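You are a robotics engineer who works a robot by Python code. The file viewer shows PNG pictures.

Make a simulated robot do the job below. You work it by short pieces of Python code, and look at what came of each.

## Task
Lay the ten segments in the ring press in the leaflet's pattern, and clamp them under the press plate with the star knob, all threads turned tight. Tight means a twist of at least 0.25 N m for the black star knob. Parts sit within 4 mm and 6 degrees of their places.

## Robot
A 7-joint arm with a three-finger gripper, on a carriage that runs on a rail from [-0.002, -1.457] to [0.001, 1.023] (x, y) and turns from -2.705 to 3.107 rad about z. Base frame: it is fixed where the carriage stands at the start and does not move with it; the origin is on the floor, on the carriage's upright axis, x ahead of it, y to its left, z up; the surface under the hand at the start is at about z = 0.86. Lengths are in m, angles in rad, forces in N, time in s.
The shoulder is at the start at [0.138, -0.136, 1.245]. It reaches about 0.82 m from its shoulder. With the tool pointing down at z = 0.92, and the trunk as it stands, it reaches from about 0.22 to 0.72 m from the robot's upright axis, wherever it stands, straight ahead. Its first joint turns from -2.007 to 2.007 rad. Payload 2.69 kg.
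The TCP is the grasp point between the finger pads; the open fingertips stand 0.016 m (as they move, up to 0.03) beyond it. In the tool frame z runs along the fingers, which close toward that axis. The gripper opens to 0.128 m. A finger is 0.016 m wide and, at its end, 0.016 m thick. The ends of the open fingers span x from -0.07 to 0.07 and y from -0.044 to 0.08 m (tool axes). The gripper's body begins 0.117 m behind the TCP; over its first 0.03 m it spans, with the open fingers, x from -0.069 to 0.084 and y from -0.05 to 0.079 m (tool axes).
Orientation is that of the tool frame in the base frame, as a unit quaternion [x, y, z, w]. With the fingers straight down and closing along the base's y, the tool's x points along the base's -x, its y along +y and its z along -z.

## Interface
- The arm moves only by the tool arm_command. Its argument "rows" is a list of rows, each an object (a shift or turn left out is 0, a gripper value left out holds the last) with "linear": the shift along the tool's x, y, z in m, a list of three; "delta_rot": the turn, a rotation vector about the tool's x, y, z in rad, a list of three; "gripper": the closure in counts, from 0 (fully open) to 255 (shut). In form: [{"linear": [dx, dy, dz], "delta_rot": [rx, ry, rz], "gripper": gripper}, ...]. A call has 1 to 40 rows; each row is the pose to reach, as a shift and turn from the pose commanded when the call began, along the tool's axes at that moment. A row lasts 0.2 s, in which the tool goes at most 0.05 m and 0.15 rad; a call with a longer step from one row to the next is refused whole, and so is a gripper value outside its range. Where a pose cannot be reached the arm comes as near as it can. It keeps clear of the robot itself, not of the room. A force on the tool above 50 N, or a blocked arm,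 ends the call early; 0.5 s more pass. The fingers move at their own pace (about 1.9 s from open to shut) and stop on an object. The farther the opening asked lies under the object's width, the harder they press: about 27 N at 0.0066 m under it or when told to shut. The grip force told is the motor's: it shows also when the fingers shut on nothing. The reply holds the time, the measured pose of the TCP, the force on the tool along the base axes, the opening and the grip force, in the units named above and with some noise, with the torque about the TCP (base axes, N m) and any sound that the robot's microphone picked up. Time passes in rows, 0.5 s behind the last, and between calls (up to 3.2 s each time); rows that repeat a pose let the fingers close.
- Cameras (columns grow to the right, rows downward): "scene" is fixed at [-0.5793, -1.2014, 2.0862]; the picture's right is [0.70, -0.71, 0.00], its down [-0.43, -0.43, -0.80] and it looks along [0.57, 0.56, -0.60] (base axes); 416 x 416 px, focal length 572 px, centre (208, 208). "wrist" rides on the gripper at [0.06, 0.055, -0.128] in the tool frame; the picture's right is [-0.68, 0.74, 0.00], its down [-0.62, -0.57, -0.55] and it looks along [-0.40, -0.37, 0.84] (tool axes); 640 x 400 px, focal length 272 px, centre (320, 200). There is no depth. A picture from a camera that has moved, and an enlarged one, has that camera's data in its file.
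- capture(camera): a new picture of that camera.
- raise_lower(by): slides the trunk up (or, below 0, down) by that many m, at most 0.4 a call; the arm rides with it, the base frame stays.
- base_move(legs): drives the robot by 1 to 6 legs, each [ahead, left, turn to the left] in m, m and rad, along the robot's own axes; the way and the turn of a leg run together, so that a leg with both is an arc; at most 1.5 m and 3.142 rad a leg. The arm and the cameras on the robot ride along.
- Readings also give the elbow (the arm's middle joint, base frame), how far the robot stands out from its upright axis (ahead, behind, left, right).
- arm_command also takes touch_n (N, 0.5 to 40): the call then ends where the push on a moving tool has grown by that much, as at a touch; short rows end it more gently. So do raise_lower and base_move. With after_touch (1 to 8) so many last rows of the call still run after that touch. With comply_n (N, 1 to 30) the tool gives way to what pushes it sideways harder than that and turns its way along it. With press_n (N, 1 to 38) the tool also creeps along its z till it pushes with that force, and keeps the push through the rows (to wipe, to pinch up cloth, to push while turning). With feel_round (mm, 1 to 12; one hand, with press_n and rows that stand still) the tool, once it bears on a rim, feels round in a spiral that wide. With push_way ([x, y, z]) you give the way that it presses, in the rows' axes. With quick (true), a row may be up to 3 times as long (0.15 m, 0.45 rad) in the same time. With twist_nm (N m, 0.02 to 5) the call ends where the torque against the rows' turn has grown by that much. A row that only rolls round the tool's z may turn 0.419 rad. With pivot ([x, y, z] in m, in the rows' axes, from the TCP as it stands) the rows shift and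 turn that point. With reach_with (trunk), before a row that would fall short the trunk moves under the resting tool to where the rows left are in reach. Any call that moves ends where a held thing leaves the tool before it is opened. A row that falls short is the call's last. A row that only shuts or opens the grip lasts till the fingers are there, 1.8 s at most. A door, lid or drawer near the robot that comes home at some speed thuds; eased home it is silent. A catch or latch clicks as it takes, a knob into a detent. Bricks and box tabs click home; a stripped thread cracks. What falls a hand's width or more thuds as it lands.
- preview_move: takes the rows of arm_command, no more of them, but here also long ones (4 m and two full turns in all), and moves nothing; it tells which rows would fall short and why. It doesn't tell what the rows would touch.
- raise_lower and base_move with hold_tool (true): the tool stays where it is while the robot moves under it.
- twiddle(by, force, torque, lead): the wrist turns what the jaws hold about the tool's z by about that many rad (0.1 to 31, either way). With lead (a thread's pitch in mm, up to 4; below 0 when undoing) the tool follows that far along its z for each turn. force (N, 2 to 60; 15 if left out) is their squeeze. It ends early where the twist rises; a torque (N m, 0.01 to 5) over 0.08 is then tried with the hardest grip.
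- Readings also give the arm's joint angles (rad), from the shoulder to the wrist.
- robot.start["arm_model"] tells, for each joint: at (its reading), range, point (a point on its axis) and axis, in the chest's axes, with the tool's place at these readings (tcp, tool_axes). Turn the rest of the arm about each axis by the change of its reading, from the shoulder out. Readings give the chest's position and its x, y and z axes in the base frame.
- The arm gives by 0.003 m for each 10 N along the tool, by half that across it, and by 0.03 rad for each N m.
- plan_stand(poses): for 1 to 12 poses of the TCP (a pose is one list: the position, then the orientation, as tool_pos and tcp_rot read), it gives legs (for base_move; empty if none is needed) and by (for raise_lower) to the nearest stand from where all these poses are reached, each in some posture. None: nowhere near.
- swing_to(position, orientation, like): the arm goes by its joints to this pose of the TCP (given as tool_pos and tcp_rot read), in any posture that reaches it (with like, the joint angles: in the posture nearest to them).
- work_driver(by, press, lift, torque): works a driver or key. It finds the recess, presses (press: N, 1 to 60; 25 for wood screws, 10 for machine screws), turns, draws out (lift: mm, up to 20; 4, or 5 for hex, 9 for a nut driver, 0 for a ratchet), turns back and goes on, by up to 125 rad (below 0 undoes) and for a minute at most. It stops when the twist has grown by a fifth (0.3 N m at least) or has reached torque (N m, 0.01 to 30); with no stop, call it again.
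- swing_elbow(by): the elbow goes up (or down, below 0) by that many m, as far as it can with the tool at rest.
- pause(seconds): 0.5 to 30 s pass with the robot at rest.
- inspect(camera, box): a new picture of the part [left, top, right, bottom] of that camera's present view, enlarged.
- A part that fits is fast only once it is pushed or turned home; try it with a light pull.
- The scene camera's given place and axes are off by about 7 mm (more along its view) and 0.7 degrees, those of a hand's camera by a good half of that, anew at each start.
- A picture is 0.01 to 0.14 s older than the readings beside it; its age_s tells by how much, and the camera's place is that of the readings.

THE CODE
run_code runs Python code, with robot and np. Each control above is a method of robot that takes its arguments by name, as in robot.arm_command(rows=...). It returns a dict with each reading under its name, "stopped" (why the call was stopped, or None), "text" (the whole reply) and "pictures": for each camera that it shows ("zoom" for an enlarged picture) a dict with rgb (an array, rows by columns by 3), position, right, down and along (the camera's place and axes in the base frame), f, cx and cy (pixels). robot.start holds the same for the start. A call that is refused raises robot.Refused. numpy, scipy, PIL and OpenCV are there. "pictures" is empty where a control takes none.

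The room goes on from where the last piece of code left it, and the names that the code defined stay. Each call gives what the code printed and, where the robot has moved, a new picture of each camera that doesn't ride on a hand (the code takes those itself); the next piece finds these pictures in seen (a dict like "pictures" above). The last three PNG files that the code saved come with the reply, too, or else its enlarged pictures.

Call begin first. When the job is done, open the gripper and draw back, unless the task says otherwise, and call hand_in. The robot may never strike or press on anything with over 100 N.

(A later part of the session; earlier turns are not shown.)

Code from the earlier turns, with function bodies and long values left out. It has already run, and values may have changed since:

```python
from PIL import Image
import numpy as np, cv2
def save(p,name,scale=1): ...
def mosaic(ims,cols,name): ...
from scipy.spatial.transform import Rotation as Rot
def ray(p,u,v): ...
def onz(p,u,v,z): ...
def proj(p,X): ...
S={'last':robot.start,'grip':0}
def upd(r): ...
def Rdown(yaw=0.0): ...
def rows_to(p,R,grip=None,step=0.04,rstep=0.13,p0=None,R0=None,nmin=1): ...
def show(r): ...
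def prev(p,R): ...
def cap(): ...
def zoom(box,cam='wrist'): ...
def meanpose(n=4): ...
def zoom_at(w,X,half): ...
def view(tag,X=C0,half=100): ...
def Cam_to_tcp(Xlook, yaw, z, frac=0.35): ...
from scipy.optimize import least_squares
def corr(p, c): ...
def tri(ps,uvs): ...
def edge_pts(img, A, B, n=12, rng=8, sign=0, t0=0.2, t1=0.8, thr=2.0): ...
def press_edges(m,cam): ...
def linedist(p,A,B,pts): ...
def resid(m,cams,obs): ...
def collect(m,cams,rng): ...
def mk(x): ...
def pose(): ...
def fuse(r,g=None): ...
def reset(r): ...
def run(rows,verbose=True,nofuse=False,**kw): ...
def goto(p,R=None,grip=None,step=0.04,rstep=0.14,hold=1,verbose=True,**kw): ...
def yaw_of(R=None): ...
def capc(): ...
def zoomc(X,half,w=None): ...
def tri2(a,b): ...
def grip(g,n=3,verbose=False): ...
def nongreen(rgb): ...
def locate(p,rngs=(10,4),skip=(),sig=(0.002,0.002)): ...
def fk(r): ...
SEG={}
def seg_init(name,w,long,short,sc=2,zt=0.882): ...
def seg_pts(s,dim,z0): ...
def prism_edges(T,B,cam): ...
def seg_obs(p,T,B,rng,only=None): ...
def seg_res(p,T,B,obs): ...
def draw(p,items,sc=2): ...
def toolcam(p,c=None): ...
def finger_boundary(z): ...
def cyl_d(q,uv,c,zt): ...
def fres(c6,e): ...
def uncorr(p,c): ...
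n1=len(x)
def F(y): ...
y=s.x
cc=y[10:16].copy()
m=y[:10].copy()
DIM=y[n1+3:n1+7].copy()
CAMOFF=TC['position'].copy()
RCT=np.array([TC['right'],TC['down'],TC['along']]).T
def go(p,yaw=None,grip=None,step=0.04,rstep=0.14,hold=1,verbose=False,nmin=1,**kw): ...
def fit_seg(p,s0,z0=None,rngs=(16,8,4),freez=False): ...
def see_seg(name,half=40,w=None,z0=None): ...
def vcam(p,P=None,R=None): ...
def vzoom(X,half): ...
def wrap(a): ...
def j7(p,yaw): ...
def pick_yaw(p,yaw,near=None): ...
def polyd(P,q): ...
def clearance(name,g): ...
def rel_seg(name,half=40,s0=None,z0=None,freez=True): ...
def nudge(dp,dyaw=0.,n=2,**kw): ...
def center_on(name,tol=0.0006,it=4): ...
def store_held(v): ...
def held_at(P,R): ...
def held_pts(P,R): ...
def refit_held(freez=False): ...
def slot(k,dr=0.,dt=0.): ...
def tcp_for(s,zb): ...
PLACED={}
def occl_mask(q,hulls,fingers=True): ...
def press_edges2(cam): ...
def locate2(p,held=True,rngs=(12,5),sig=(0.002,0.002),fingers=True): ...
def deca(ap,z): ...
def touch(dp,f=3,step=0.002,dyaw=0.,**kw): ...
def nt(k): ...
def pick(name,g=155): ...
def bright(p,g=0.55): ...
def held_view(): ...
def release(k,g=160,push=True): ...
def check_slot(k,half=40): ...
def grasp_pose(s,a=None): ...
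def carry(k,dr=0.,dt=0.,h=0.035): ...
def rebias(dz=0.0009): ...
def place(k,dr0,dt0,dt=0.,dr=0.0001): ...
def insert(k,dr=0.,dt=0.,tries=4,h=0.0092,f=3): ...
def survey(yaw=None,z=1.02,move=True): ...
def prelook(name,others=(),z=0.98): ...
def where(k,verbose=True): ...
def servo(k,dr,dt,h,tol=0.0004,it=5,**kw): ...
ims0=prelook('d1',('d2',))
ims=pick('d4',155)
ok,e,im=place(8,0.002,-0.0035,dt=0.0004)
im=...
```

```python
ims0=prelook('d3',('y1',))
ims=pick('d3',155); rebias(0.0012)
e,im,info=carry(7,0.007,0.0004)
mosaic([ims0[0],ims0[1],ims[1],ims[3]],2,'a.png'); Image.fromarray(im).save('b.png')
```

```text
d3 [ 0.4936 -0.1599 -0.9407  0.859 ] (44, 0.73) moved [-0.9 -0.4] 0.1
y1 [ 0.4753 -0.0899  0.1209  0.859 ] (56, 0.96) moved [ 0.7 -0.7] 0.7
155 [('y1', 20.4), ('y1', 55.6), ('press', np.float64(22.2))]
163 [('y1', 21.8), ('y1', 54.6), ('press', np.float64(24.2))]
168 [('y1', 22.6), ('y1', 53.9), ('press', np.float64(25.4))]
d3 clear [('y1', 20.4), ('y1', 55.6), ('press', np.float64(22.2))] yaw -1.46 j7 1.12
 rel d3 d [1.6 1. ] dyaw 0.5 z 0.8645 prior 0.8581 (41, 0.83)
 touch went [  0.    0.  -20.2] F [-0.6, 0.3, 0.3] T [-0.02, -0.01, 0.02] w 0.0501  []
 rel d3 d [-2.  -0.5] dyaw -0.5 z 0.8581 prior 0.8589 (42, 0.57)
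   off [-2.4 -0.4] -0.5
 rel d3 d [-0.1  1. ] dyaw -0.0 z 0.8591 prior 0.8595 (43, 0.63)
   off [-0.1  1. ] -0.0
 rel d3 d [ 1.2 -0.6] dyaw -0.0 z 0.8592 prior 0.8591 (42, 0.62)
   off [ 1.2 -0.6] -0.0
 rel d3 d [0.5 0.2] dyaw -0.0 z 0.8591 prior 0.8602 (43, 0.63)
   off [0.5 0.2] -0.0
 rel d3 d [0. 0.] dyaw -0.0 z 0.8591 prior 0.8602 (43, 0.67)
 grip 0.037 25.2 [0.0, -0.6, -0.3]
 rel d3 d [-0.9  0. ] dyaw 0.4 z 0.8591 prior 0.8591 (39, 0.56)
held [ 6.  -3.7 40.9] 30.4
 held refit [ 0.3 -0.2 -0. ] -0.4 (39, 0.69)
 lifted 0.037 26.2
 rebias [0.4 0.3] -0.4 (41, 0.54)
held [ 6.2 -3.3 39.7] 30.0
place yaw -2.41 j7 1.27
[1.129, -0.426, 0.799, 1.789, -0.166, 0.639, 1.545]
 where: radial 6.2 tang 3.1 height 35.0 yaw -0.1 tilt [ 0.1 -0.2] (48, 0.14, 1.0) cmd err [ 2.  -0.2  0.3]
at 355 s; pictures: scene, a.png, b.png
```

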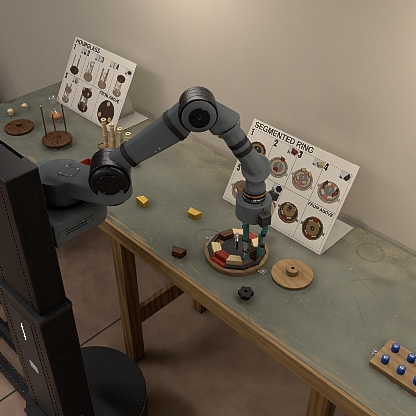

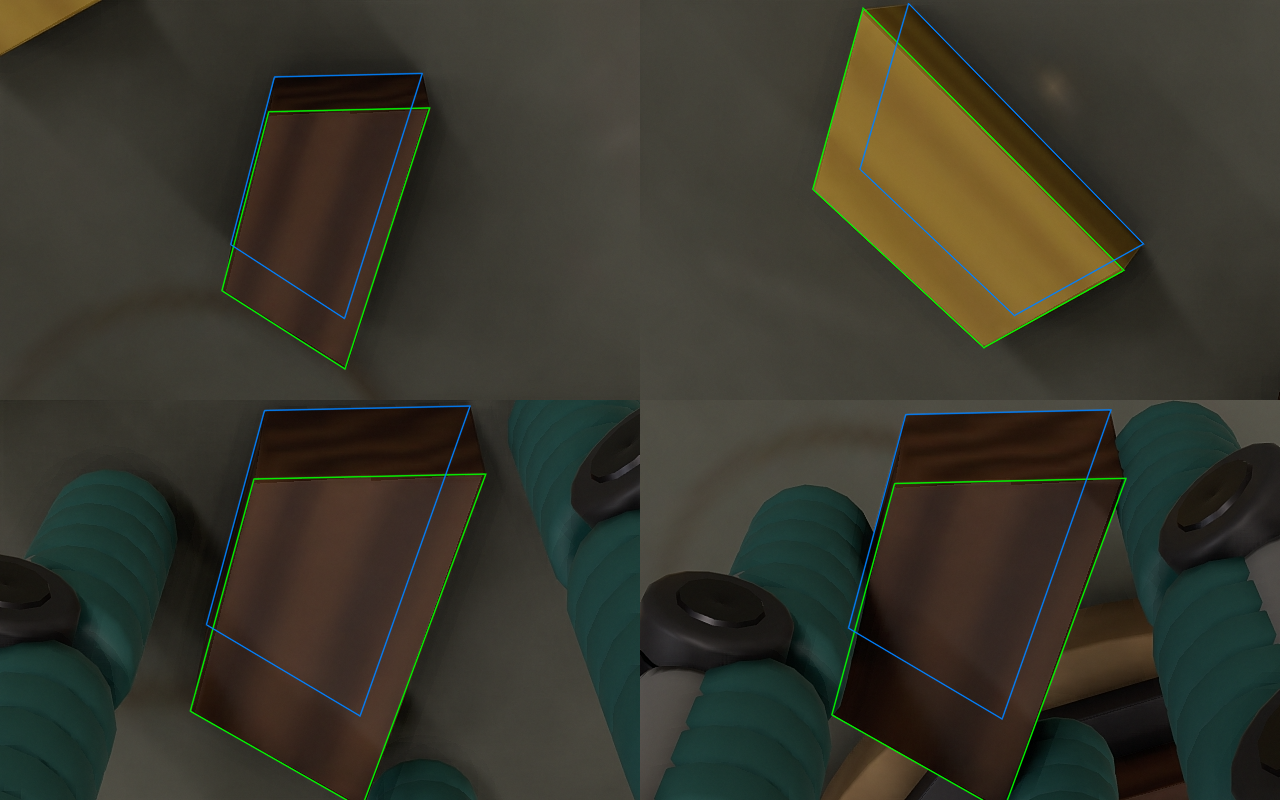

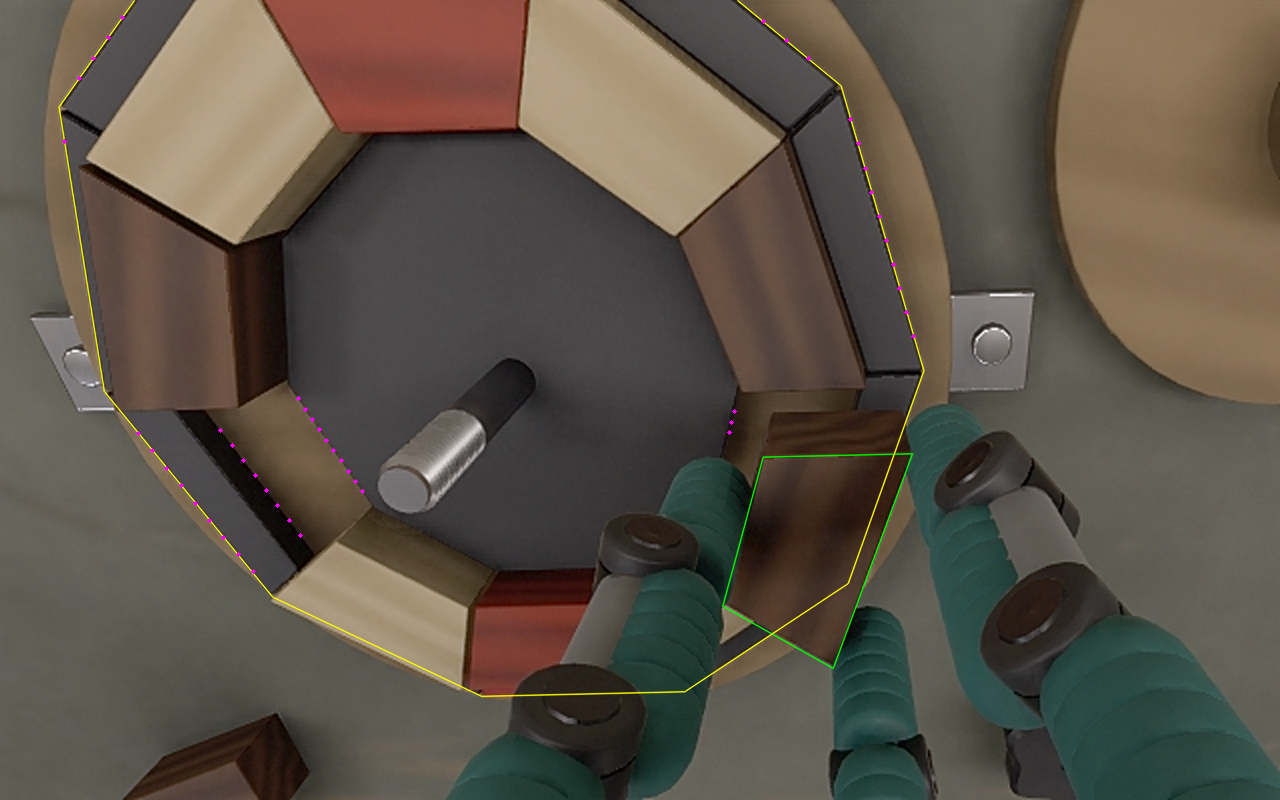

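```python
def place_last(k,dt):
    servo(k,0.007,dt,0.027,it=4,tol=0.0006,n=1)
    r=touch([0,0,-0.0155],3,step=0.004)
    if r['stopped']:
        e,im,info=where(k); Image.fromarray(im).save('a.png'); raise RuntimeError('touched on the way down')
    servo(k,0.003,dt,0.0105,it=2,n=1,touch_n=6)
    return insert(k,0.0003,dt,h=0.0095)
ok,e,im=place_last(7,0.0004)
Image.fromarray(im).save('b.png')
if ok:
    v,im1,im2=release(7,push=False); mosaic([im1,im2],2,'a.png')
```

```text
where: radial 6.2 tang 3.1 height 34.9 yaw -0.1 tilt [ 0.1 -0.2] (48, 0.13, 1.0) cmd err [ 2.1 -0.2  0.3]
 where: radial 7.5 tang -0.6 height 27.6 yaw -0.1 tilt [-0.  -0.1] (45, 0.16, 1.0) cmd err [ 1.1 -0.4  0.9]
 where: radial 7.3 tang -0.7 height 26.7 yaw 0.0 tilt [ 0.  -0.1] (45, 0.19, 1.0) cmd err [ 0.2 -0.3  0.6]
 where: radial 6.5 tang -0.3 height 27.3 yaw -0.0 tilt [-0.  0.] (44, 0.15, 1.0) cmd err [-0.   0.3  0.9]
 touch went [  0.    0.  -15.5] F [0.5, -0.5, -0.5] T [0.01, -0.02, 0.0] w 0.037  []
 where: radial 8.0 tang -0.7 height 11.1 yaw -0.0 tilt [ 0. -0.] (40, 0.16, 0.97) cmd err [-0.9 -1.1  0.2]
 where: radial 2.4 tang 0.3 height 11.1 yaw -0.1 tilt [ 0.  -0.1] (42, 0.19, 0.98) cmd err [-0.8 -0.3  0.8]
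 where: radial 2.4 tang 0.3 height 11.1 yaw -0.1 tilt [ 0.  -0.1] (42, 0.18, 1.0) cmd err [-0.8 -0.4  0.8]
 where: radial 0.7 tang 1.4 height 9.0 yaw -0.0 tilt [-0.  -0.1] (43, 0.19, 1.0) cmd err [ 0.  -1.1  0.3]
 where: radial 0.5 tang -0.6 height 10.0 yaw -0.0 tilt [ 0.1 -0.1] (42, 0.17, 1.0) cmd err [-1.2 -0.8  0.8]
 where: radial 0.9 tang 0.5 height 10.0 yaw 0.0 tilt [-0.  -0.1] (43, 0.18, 0.98) cmd err [-1.  -1.5  1.3]
 where: radial 0.6 tang -0.3 height 9.6 yaw -0.0 tilt [0.1 0. ] (43, 0.16, 1.0) cmd err [-1.7 -1.4  1.4]
 touch went [ 0.   0.  -9.5] F [-0.5, -0.5, 1.1] T [0.05, 0.02, 0.0] w 0.037 stopped in row 3: the force on the tool  []
 where: radial 0.3 tang -0.6 height 0.2 yaw 0.0 tilt [-0.  -0.1] (39, 0.15, 0.95) cmd err [-1.9 -1.   1.6]
 slot 7 radial 0.0 tang -0.9 yaw 0.4 (35, 0.12, 1.0) 30 0.18
at 365 s; pictures: scene, b.png, a.png
```

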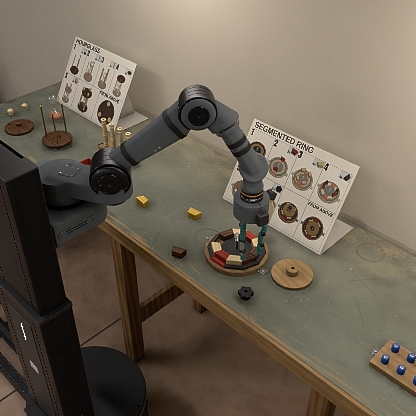

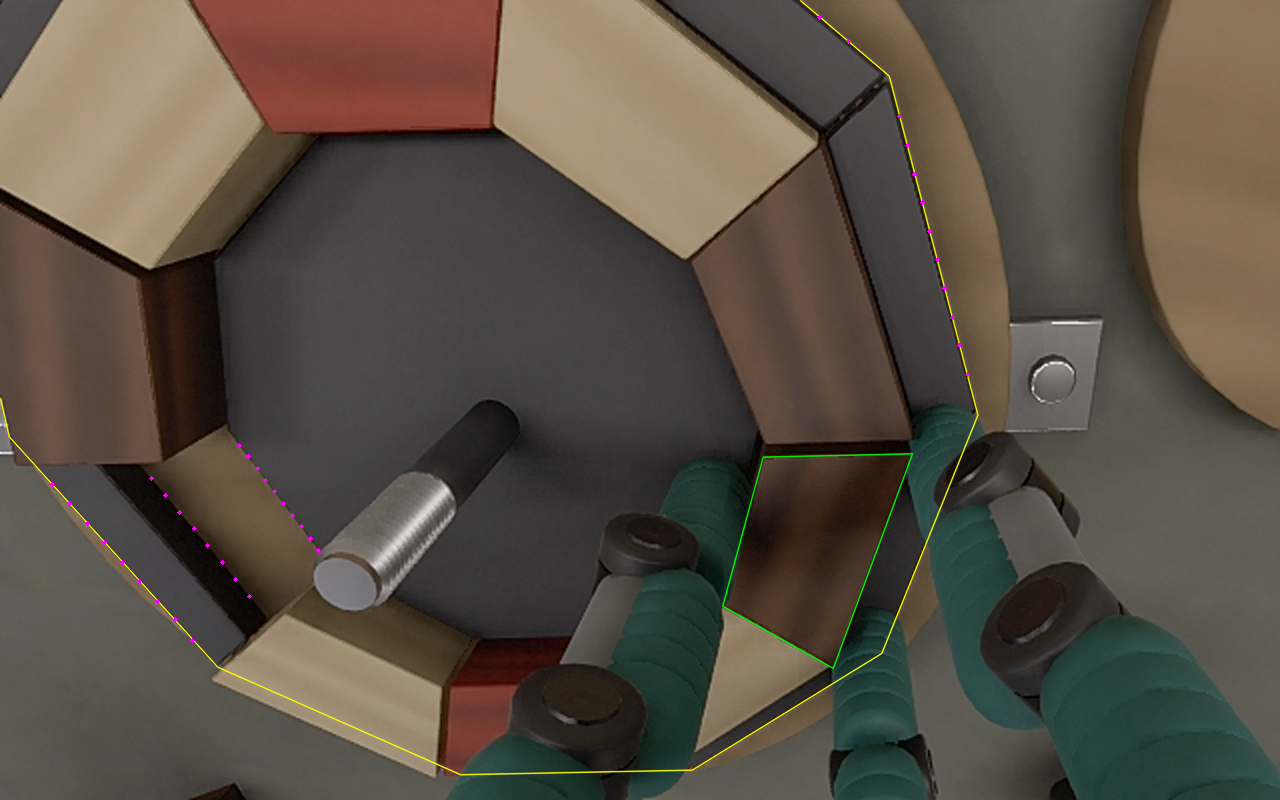

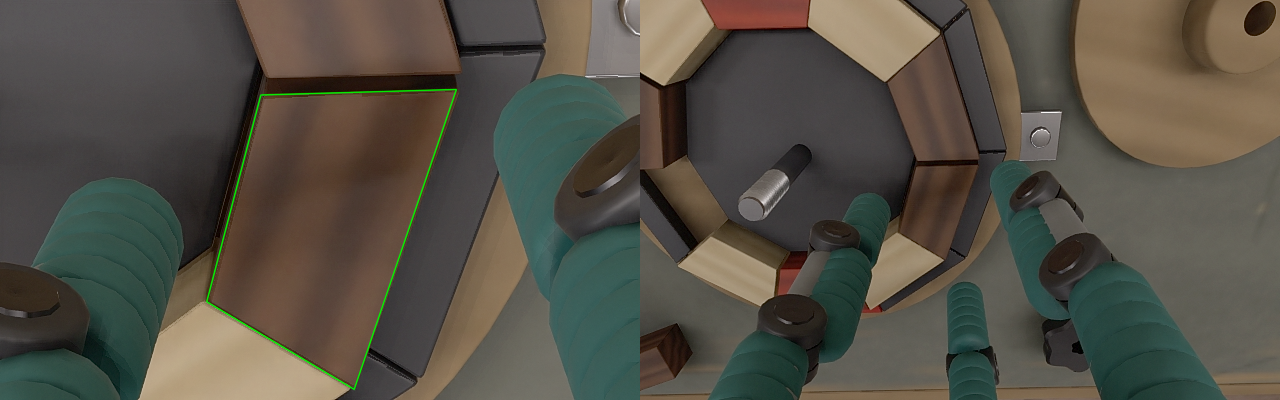

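```python
im,raw=survey(-0.8); Image.fromarray(raw).save('b.png')
SEG['d2'][:2]+=[0,0.003]
ims0=prelook('d2'); mosaic(ims0,2,'a.png')
```

```text
(66, 0.08, 1.0)
 slot 0 radial -0.8 tang -0.5 yaw -0.0 43 0.44
 slot 1 radial -0.0 tang -0.8 yaw 1.1 33 0.05
 slot 2 radial 0.5 tang -1.6 yaw 0.3 23 0.35
 slot 4 radial 0.6 tang -0.7 yaw -0.0 33 0.1
 slot 5 radial -0.8 tang 0.3 yaw 0.1 43 0.6
 slot 6 radial -0.1 tang -0.3 yaw 0.4 43 0.25
 slot 7 radial -0.2 tang -1.0 yaw -0.0 43 0.46
 slot 8 radial 0.3 tang 0.7 yaw -0.4 33 0.16
 slot 9 radial -0.1 tang -0.2 yaw -0.3 43 0.22
d2 [ 0.3076 -0.1915  0.3661  0.859 ] (44, 0.66) moved [-1.3 -1.2] -0.1
155 [('press', np.float64(87.9)), ('press', np.float64(93.8)), ('press', np.float64(39.7))]
163 [('press', np.float64(86.9)), ('press', np.float64(92.4)), ('press', np.float64(41.7))]
168 [('press', np.float64(86.2)), ('press', np.float64(91.6)), ('press', np.float64(42.9))]
at 373 s; pictures: scene, b.png, a.png
```

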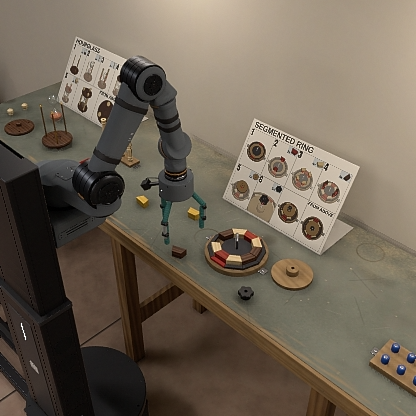

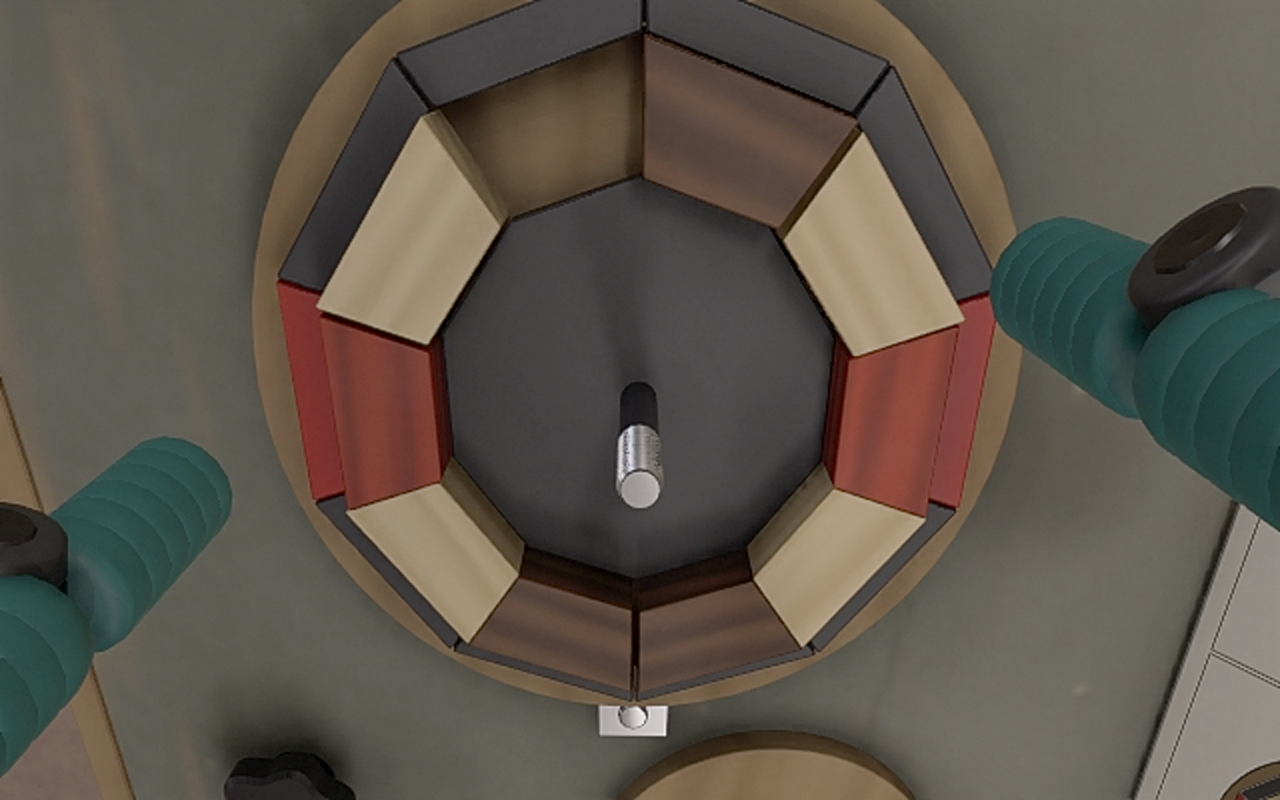

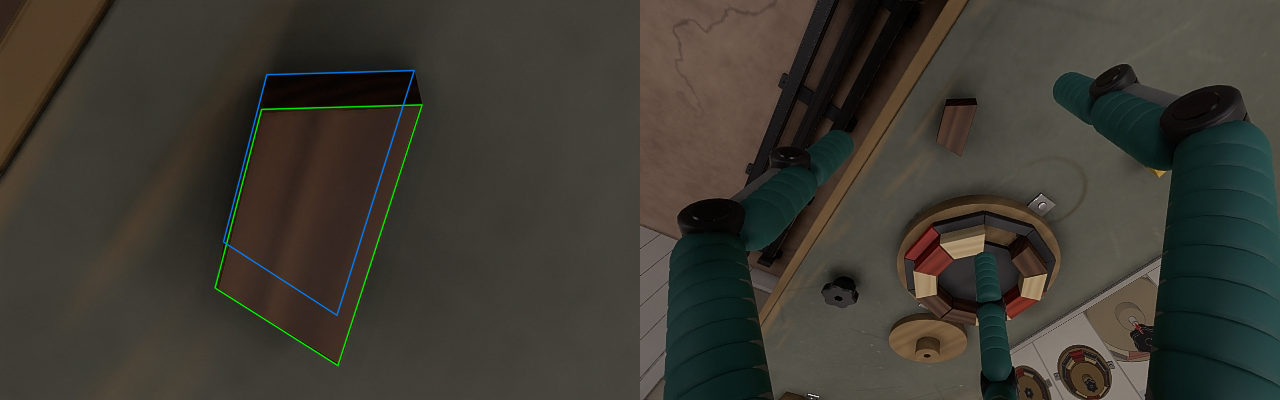

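```python
PLACED[2]=slot(2,0.0003,0.0003)
ims=pick('d2',155); rebias(0.0012)
e,im,info=carry(3,0.007,-0.0002)
mosaic([ims[1],ims[3]],2,'a.png'); Image.fromarray(im).save('b.png')
```

```text
d2 clear [('press', np.float64(87.9)), ('press', np.float64(93.8)), ('press', np.float64(39.7))] yaw -0.16 j7 -0.45
 rel d2 d [1.3 0.1] dyaw 0.5 z 0.8607 prior 0.8599 (44, 0.73)
 touch went [  0.    0.  -19.6] F [0.6, -0.3, -0.3] T [0.02, -0.01, 0.01] w 0.0497  []
 rel d2 d [-2.2  1.6] dyaw -0.5 z 0.8578 prior 0.8581 (33, 0.67)
   off [-2.2  1.5] -0.5
 rel d2 d [-0.4 -0.5] dyaw 0.1 z 0.8579 prior 0.8587 (43, 0.77)
   off [-0.4 -0.5] 0.1
 rel d2 d [-0. -0.] dyaw -0.0 z 0.8579 prior 0.8587 (43, 0.77)
 grip 0.0369 25.4 [0.9, -0.1, -0.3]
 rel d2 d [0.1 0.3] dyaw -0.3 z 0.8579 prior 0.8579 (40, 0.68)
held [ 5.9 -3.5 42.1] 29.8
 held refit [ 0.1  0.  -0. ] 0.2 (40, 0.7)
 lifted 0.0369 25.1
 rebias [-0.2  0.3] 0.3 (41, 0.46)
held [ 6.1 -3.2 40.9] 30.1
place yaw 1.36 j7 -2.06
[1.401, -1.138, 0.696, 1.998, -0.133, 0.513, -1.752]
 where: radial 5.7 tang -2.5 height 38.2 yaw 0.0 tilt [ 0.2 -0. ] (22, 0.09, 1.0) cmd err [ 2.  -0.8  2.8]
at 385 s; pictures: scene, a.png, b.png
```

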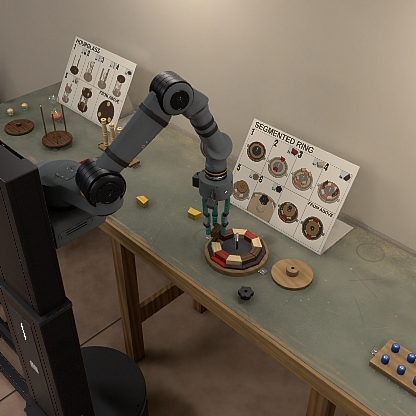

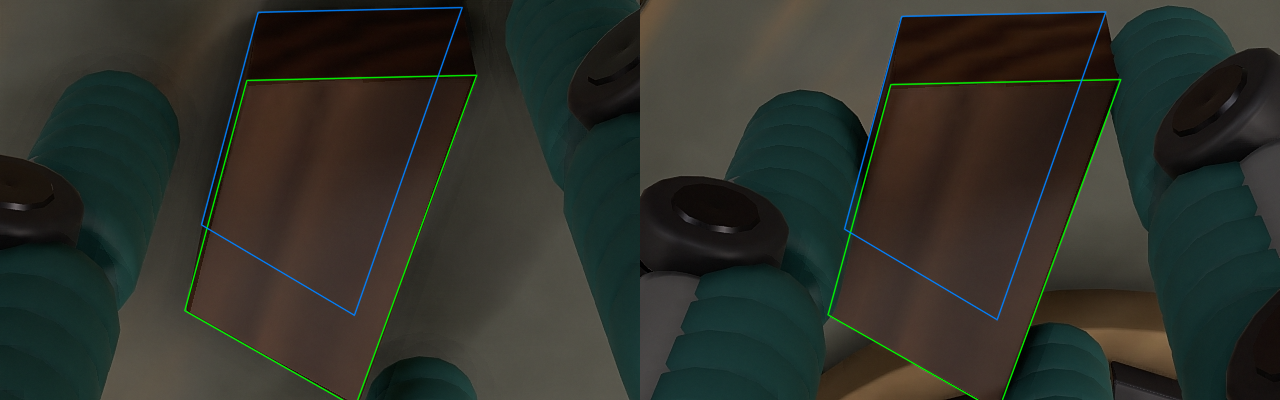

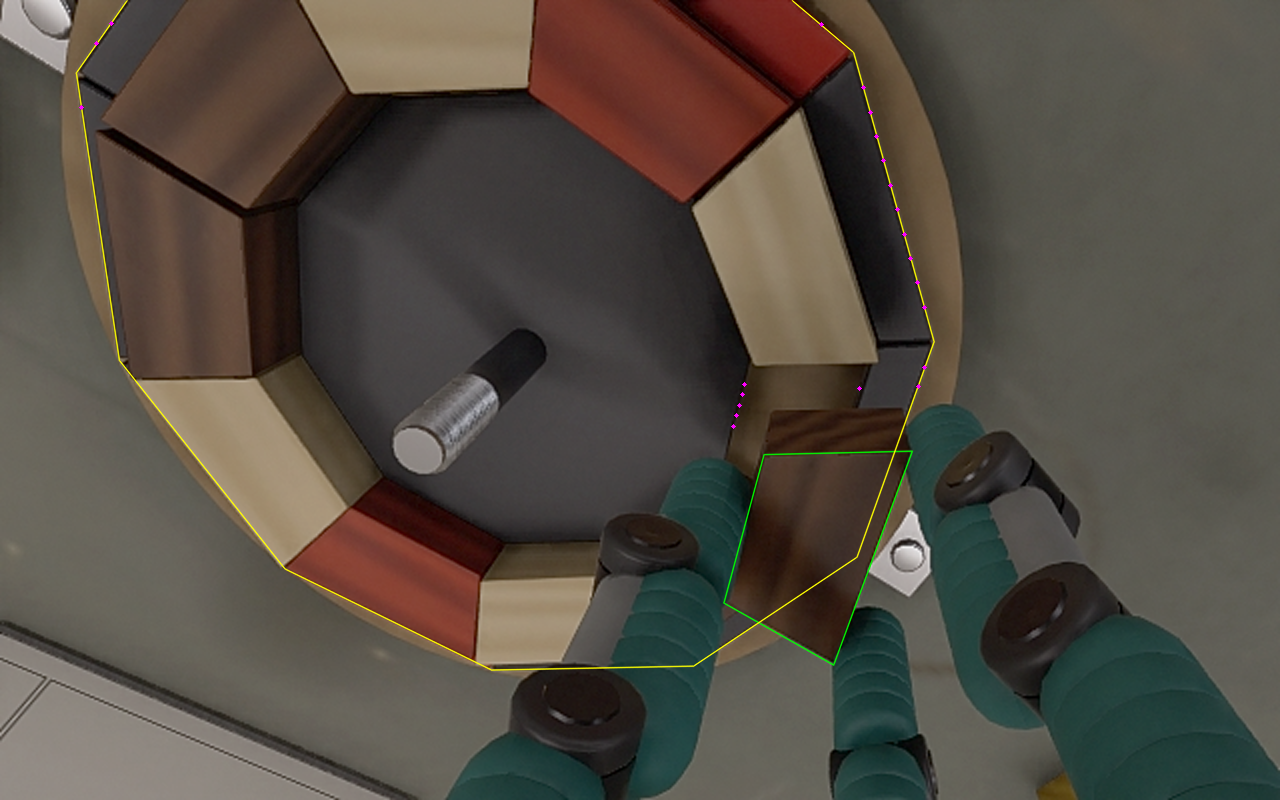

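```python
camsP=mk(y[:n1]); PP=[]
def disc_pts(q,Rd,zd,c=None,rng=6,ok=None):
    c=m[:2] if c is None else c
    im=q['rgb'].astype(float); wood=im[...,0]-im[...,2]; out=[]
    for a in np.arange(0,2*np.pi,np.pi/40):
        n=np.array([np.cos(a),np.sin(a),0]); t=np.array([-n[1],n[0],0]); X=np.r_[c,zd]+Rd*n
        if np.dot(q['position']-X,n)>0: continue
        A,B=X-0.003*t,X+0.003*t; a2,b2=proj(q,[A,B]); o=proj(q,[X+0.002*n])[0]-proj(q,[X])[0]; dd=b2-a2
        pts=edge_pts(wood,a2,b2,n=1,t0=.5,t1=.5,rng=rng,sign=-np.sign(o@np.array([-dd[1],dd[0]])),thr=2.0)
        if len(pts) and (ok is None or ok[int(pts[0][1]),int(pts[0][0])]): out.append((A,B,pts))
    return out
O=[(c,np.array([o[2][0] for o in disc_pts(c,0.099,m[7],rng=5,ok=nongreen(c['rgb']))])) for c in camsP]
def f(v): return np.concatenate([np.array([np.linalg.norm(onz(c,u,w_,v[3])[:2]-v[:2])-v[2] for u,w_ in pts])/0.0002 for c,pts in O if len(pts)])
s=least_squares(f,[m[0],m[1],0.099,m[7]],loss='cauchy',x_scale=0.001); print(s.x,np.median(abs(s.fun))*0.2,len(s.fun)); DISC=s.x.copy()
def locate2(p,held=True,rngs=(12,5),sig=(0.002,0.002),fingers=True,extra=()):
    im=p['rgb'].astype(float); wood=(im[...,0]-im[...,2]); redc=(im[...,1]-0.7*im[...,0]); d=np.zeros(6)
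    for rng in rngs:
        q=corr(p,d); obs=[]
        Rt=Rot.from_matrix(np.array([q['right'],q['down'],q['along']]).T@RCT.T); Pt=q['position']-Rt.apply(CAMOFF)
        hulls=[np.vstack(seg_pts(s,DIM,m[7])) for s in PLACED.values()]+([np.vstack(held_pts(Pt,Rt))] if held else [])+[e(Pt,Rt) for e in extra]
        ok=occl_mask(q,hulls,fingers)
        for (nm,k,A,B,n) in press_edges2(q['position']):
            if nm!='o' and k in PLACED: continue
            a,b=proj(q,[A,B]); mid=(A+B)/2; o=proj(q,[mid+n*0.002])[0]-proj(q,[mid])[0]; dd=b-a
            pts=edge_pts(redc if (nm!='c' and k%5==0) else wood,a,b,n=10,rng=rng,t0=.12,t1=.88,sign=np.sign(o@np.array([-dd[1],dd[0]])),thr=2.0)
            pts=np.array([t for t in pts if ok[int(t[1]),int(t[0])]]).reshape(-1,2)
            if len(pts): obs.append((A,B,pts))
        obs+=disc_pts(q,DISC[2],DISC[3],DISC[:2],rng,ok)
        def f(d):
            q=corr(p,d); return np.r_[np.concatenate([linedist(q,A,B,pts) for A,B,pts in obs]),d[:3]/sig[0]*.7,d[3:]/sig[1]*.7]
        d=least_squares(f,d,loss='cauchy',f_scale=max(0.7,rng/8),x_scale=0.001).x
    rr=f(d)[:-6]; q=corr(p,d)
    Rt=Rot.from_matrix(np.array([q['right'],q['down'],q['along']]).T@RCT.T); Pt=q['position']-Rt.apply(CAMOFF)
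    return q,Pt,Rt,(len(rr),round(float(np.median(abs(rr))),2),round(float(np.mean(abs(rr)<0.7)),2)),np.vstack([o[2] for o in obs])
e,im,info=where(3); Image.fromarray(im).save('b.png')
```

```text
[ 0.44013955 -0.31794992  0.09939856  0.87746842] 0.04815690741455381 799
 where: radial 5.7 tang -2.5 height 38.2 yaw 0.0 tilt [ 0.2 -0. ] (41, 0.08, 0.98) cmd err [ 2.  -0.8  2.9]
at 385 s; pictures: b.png
```

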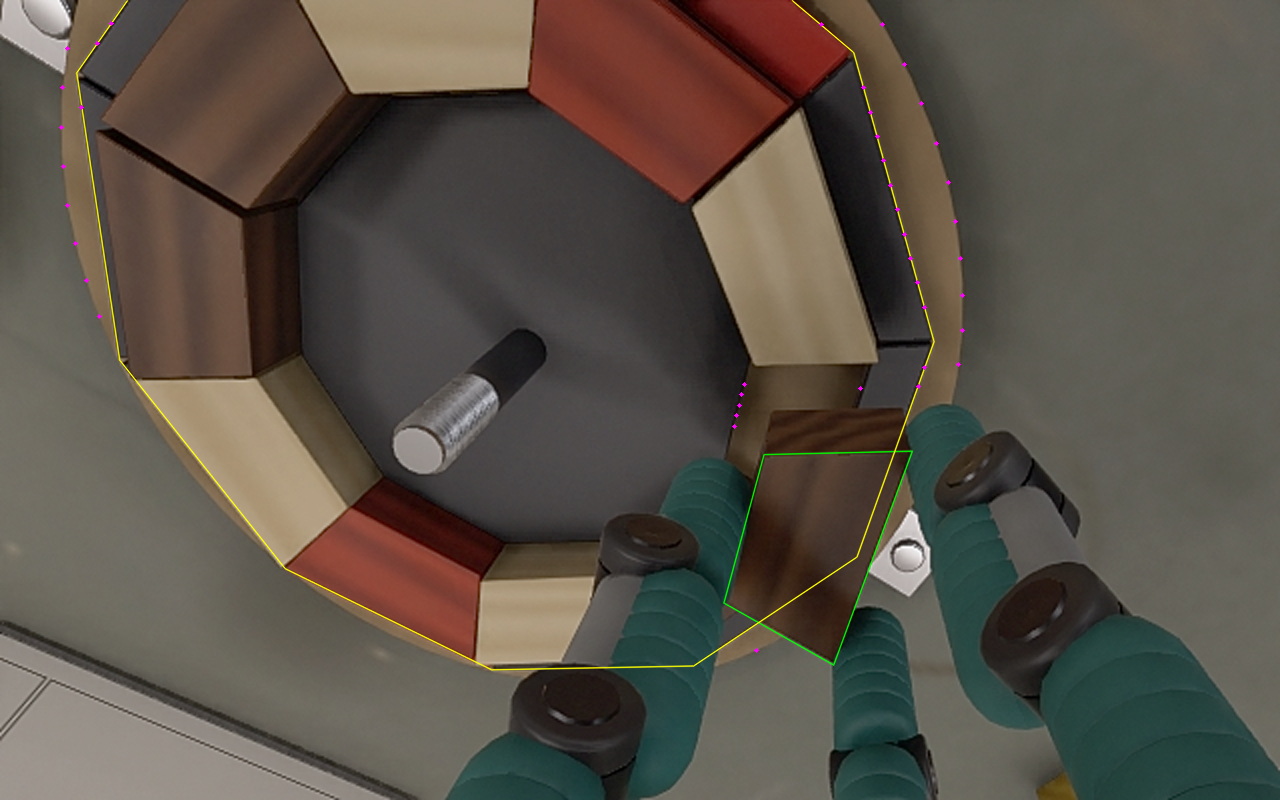

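```python
ok,e,im=place_last(3,-0.0001)
Image.fromarray(im).save('b.png')
if ok:
    v,im1,im2=release(3,push=False); mosaic([im1,im2],2,'a.png')
    im,raw=survey(0.74,1.04); Image.fromarray(raw).save('c.png')
```

```text
where: radial 5.7 tang -2.5 height 38.2 yaw 0.0 tilt [ 0.2 -0.1] (41, 0.04, 0.98) cmd err [ 2.  -0.8  2.9]
 where: radial 6.5 tang -1.5 height 27.4 yaw -0.0 tilt [ 0.1 -0.1] (38, 0.08, 1.0) cmd err [ 3.5 -0.8  3.3]
 where: radial 7.1 tang 0.9 height 26.9 yaw 0.0 tilt [ 0.2 -0.1] (38, 0.08, 1.0) cmd err [ 2.1 -1.   3.1]
 where: radial 7.2 tang 0.8 height 26.8 yaw 0.0 tilt [ 0.2 -0.1] (36, 0.08, 1.0) cmd err [ 1.4 -1.1  2.9]
 touch went [  0.    0.  -15.5] F [0.5, 0.0, -0.5] T [0.04, -0.01, 0.01] w 0.0369  []
 where: radial 7.7 tang 1.3 height 9.8 yaw 0.1 tilt [ 0.2 -0.1] (23, 0.08, 1.0) cmd err [ 0.8 -0.7  1.4]
Traceback (most recent call last):
  File "code50", line 2, in <module>
    ok,e,im=place_last(3,-0.0001)
            ~~~~~~~~~~^^^^^^^^^^^
  File "code46", line 7, in place_last
    servo(k,0.003,dt,0.0105,it=2,n=1,touch_n=6)
    ~~~~~^^^^^^^^^^^^^^^^^^^^^^^^^^^^^^^^^^^^^^
  File "code42", line 19, in servo
    if info[0]<25 or info[2]<0.6: Image.fromarray(im).save('a.png'); raise RuntimeError('poor press fit')
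                                                                     ^^^^^^^^^^^^^^^^^^^^^^^^^^^^^^^^^^^^
RuntimeError: poor press fit
at 387 s; pictures: scene, a.png
```

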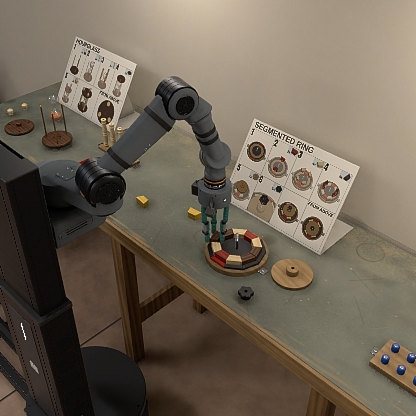

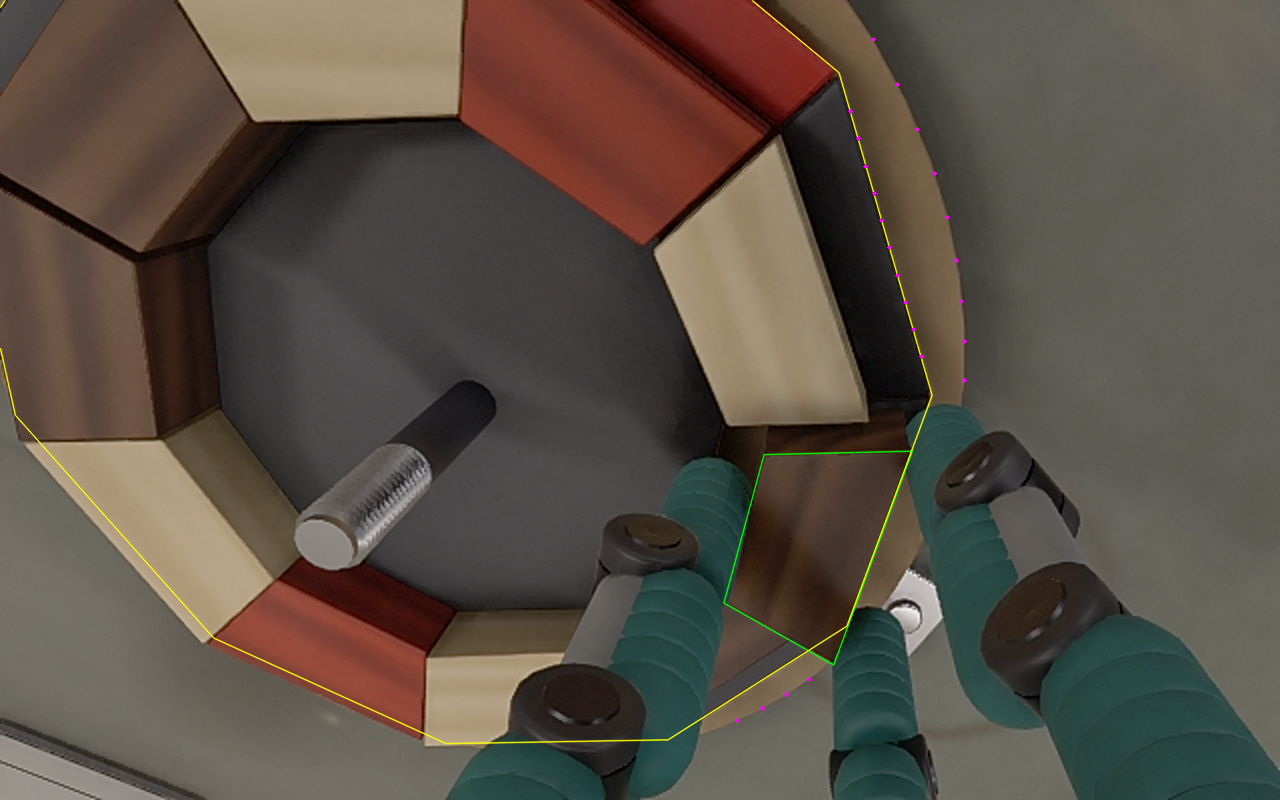

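```python
def where(k,verbose=True):
    z=corr(zoom([0,0,440,275]),cc)
    q,Pt,Rt,info,pts=locate2(z)
    s,zb=held_at(Pt,Rt); t=slot(k); n=np.array([np.cos(t[2]),np.sin(t[2])]); tt=np.array([-n[1],n[0]])
    e=np.array([(s[:2]-t[:2])@n,(s[:2]-t[:2])@tt,zb-m[7],wrap(s[2]-t[2])])
    tilt=np.degrees(Rt.apply([0,0,1])[:2])
    if verbose: print(' where: radial %.1f tang %.1f height %.1f yaw %.1f'%(e[0]*1e3,e[1]*1e3,e[2]*1e3,np.degrees(e[3])),'tilt',tilt.round(1),info,'cmd err',((Pt-pose()[0])*1e3).round(1))
    T,B=held_pts(Pt,Rt)
    im=draw(bright(q,.7),[(T,(0,255,0)),(deca(m[3],m[6]),(255,255,0))],2)
    for u,v_ in pts: cv2.circle(im,(int(u*2),int(v_*2)),2,(255,0,255),-1)
    return e,im,info
servo(3,0.003,0,0.0105,it=2,n=1,touch_n=6)
ok,e,im=insert(3,0.0003,0,h=0.0095)
Image.fromarray(im).save('b.png')
if ok:
    v,im1,im2=release(3,push=False); mosaic([im1,im2],2,'a.png')
    im,raw=survey(0.74,1.04); Image.fromarray(raw).save('c.png')
```

```text
where: radial 7.7 tang 1.3 height 9.8 yaw 0.0 tilt [ 0.2 -0.1] (37, 0.1, 1.0) cmd err [ 0.9 -0.7  1.4]
 where: radial 3.1 tang 0.5 height 11.1 yaw -0.1 tilt [ 0.1 -0.1] (39, 0.09, 1.0) cmd err [ 0.5 -0.6  2.1]
 where: radial 3.1 tang 0.5 height 11.1 yaw -0.1 tilt [ 0.1 -0.1] (39, 0.1, 1.0) cmd err [ 0.5 -0.7  2.1]
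 where: radial 0.5 tang 0.2 height 9.6 yaw -0.0 tilt [ 0.2 -0.1] (37, 0.08, 1.0) cmd err [ 0.2 -0.6  2.1]
 touch went [ 0.   0.  -1.7] F [0.1, 1.1, -1.3] T [-0.01, 0.0, 0.03] w 0.0369 stopped in row 2: the force on the tool  []
 where: radial 0.7 tang 0.5 height 7.5 yaw 0.1 tilt [ 0.1 -0.1] (38, 0.08, 1.0) cmd err [-0.1 -0.4  1.7]
 where: radial 0.7 tang 0.5 height 7.5 yaw 0.1 tilt [ 0.1 -0.1] (38, 0.08, 1.0) cmd err [-0.1 -0.5  1.7]
 where: radial 1.2 tang -0.5 height 9.6 yaw 0.0 tilt [ 0.1 -0. ] (38, 0.08, 1.0) cmd err [0.2 0.4 1.8]
 where: radial -0.0 tang -0.3 height 10.4 yaw 0.1 tilt [ 0.2 -0.1] (38, 0.08, 1.0) cmd err [ 0.5 -0.   2.6]
 touch went [ 0.  0. -9.] F [0.6, -0.2, 0.8] T [-0.04, -0.06, -0.01] w 0.0369 stopped in row 3: the force on the tool  []
 where: radial -0.2 tang -0.3 height 0.1 yaw -0.0 tilt [ 0.2 -0.1] (36, 0.1, 1.0) cmd err [ 0.6 -0.2  1.4]
 slot 3 radial -0.1 tang -0.3 yaw -0.2 (26, 0.06, 1.0) 30 0.22
(129, 0.05, 1.0)
 slot 0 radial -0.6 tang -0.5 yaw -0.3 23 0.22
 slot 1 radial -0.1 tang -1.0 yaw 1.1 43 0.05
 slot 2 radial -0.5 tang -1.2 yaw 1.2 43 1.42
 slot 3 radial -0.5 tang 0.4 yaw 0.3 33 0.73
 slot 4 radial -0.2 tang 0.2 yaw -0.6 33 0.48
 slot 5 radial -0.4 tang 0.6 yaw 0.8 33 0.3
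 slot 6 radial 0.1 tang -0.1 yaw 0.5 33 0.44
 slot 7 radial -0.1 tang -0.8 yaw 0.4 33 0.19
 slot 8 radial 0.4 tang 0.7 yaw -0.0 43 0.55
 slot 9 radial 0.1 tang -0.2 yaw -0.3 43 0.13
at 398 s; pictures: scene, b.png, a.png, c.png
```

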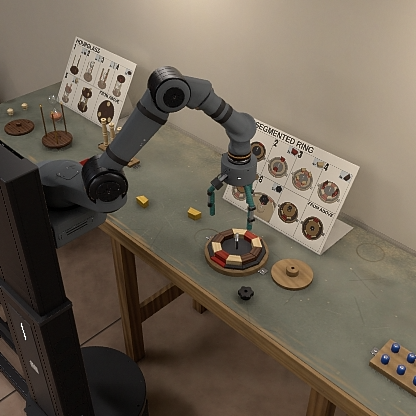

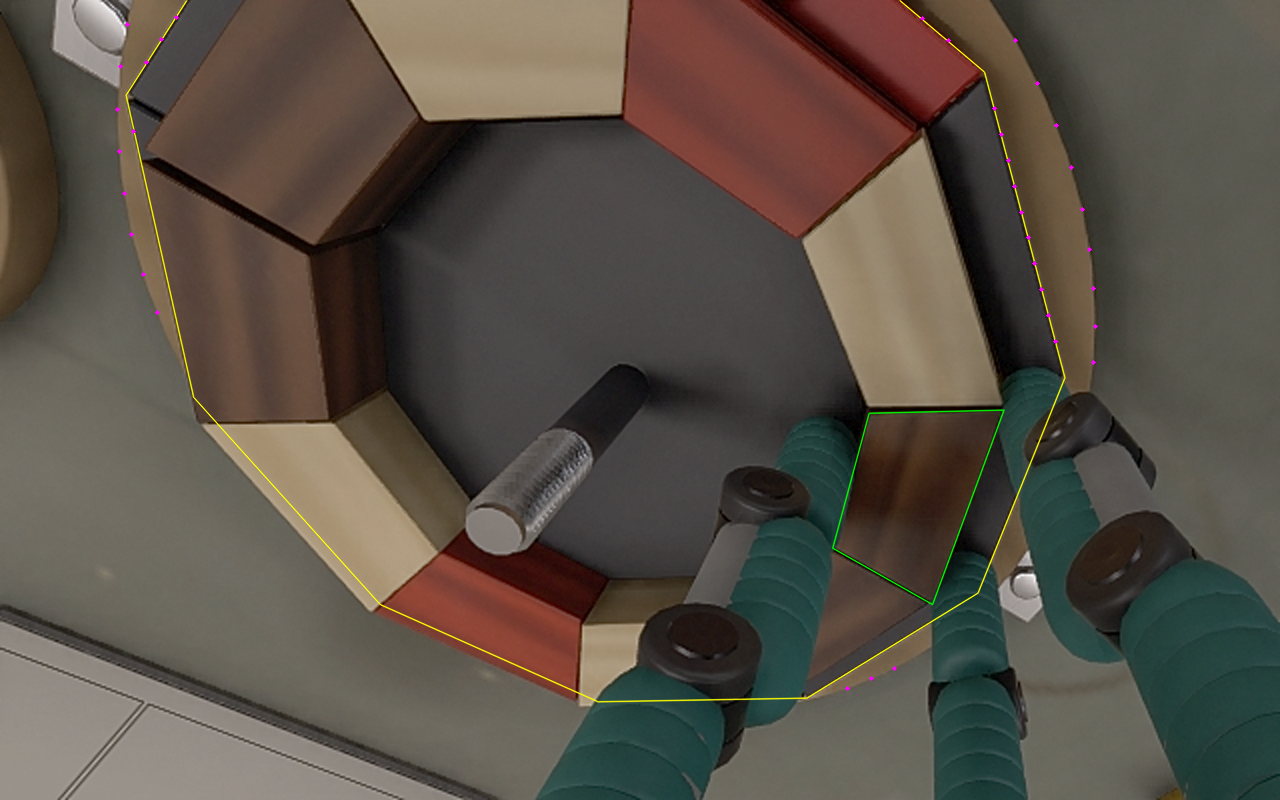

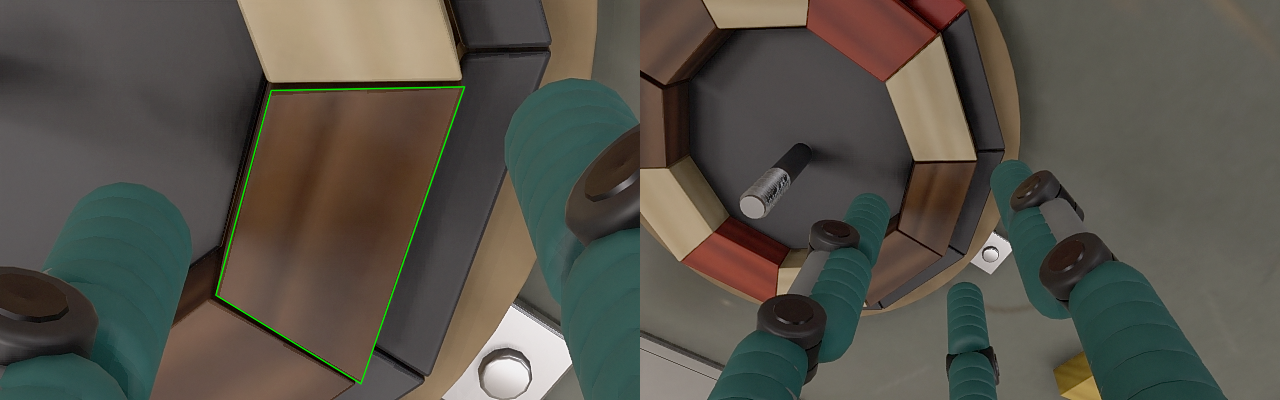

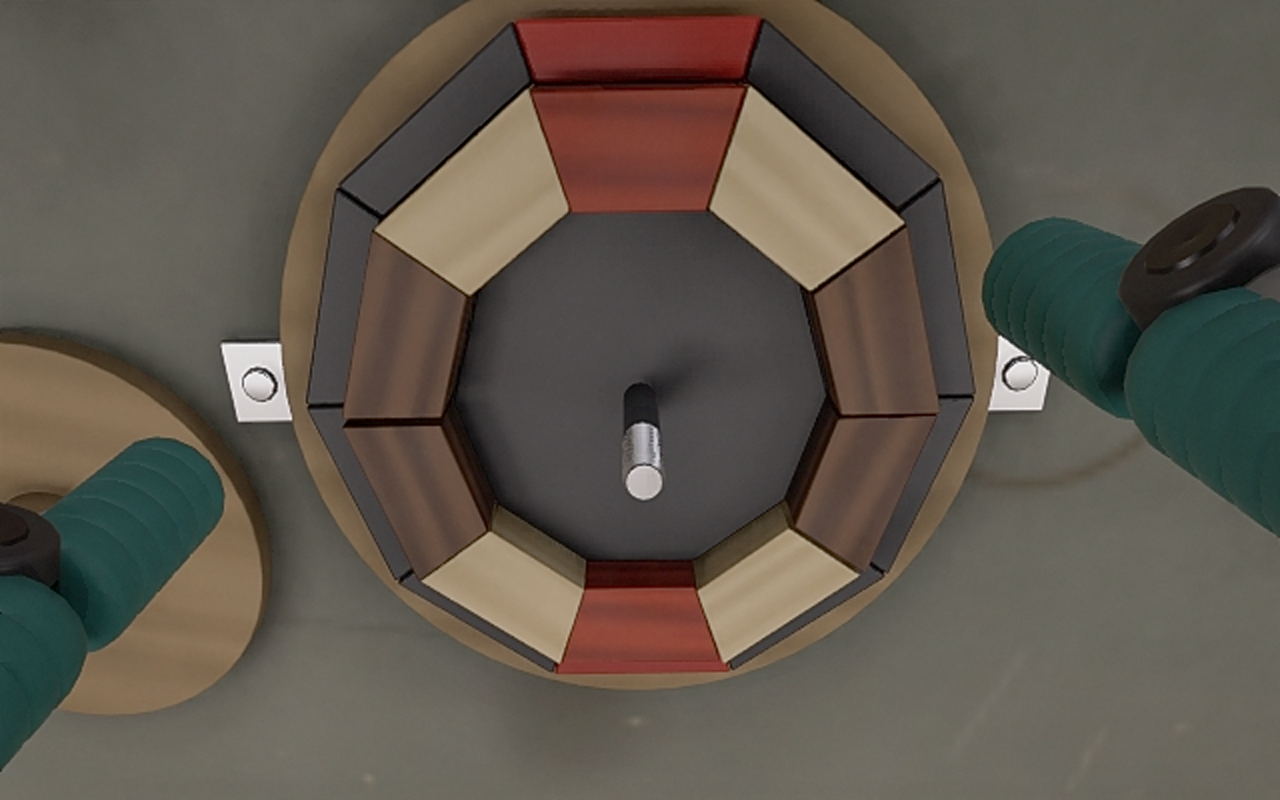

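```python
zs=zoom([200,215,275,290],'scene'); save(bright(zs,.7),'a.png',2.5)
PV=[]
for p,yaw in [([0.47,-0.47,1.0],0.74),([0.475,-0.46,1.0],-0.9),([0.50,-0.49,1.0],-2.6),([0.48,-0.51,1.0],-3.8)]:
    go(p,yaw,hold=3); w=capc(); PV.append(zoomc([0.48,-0.489,0.875],70,w))
mosaic([bright(p,.7)['rgb'] for p in PV],2,'b.png')
```

```text
at 409 s; pictures: scene, a.png, b.png
```

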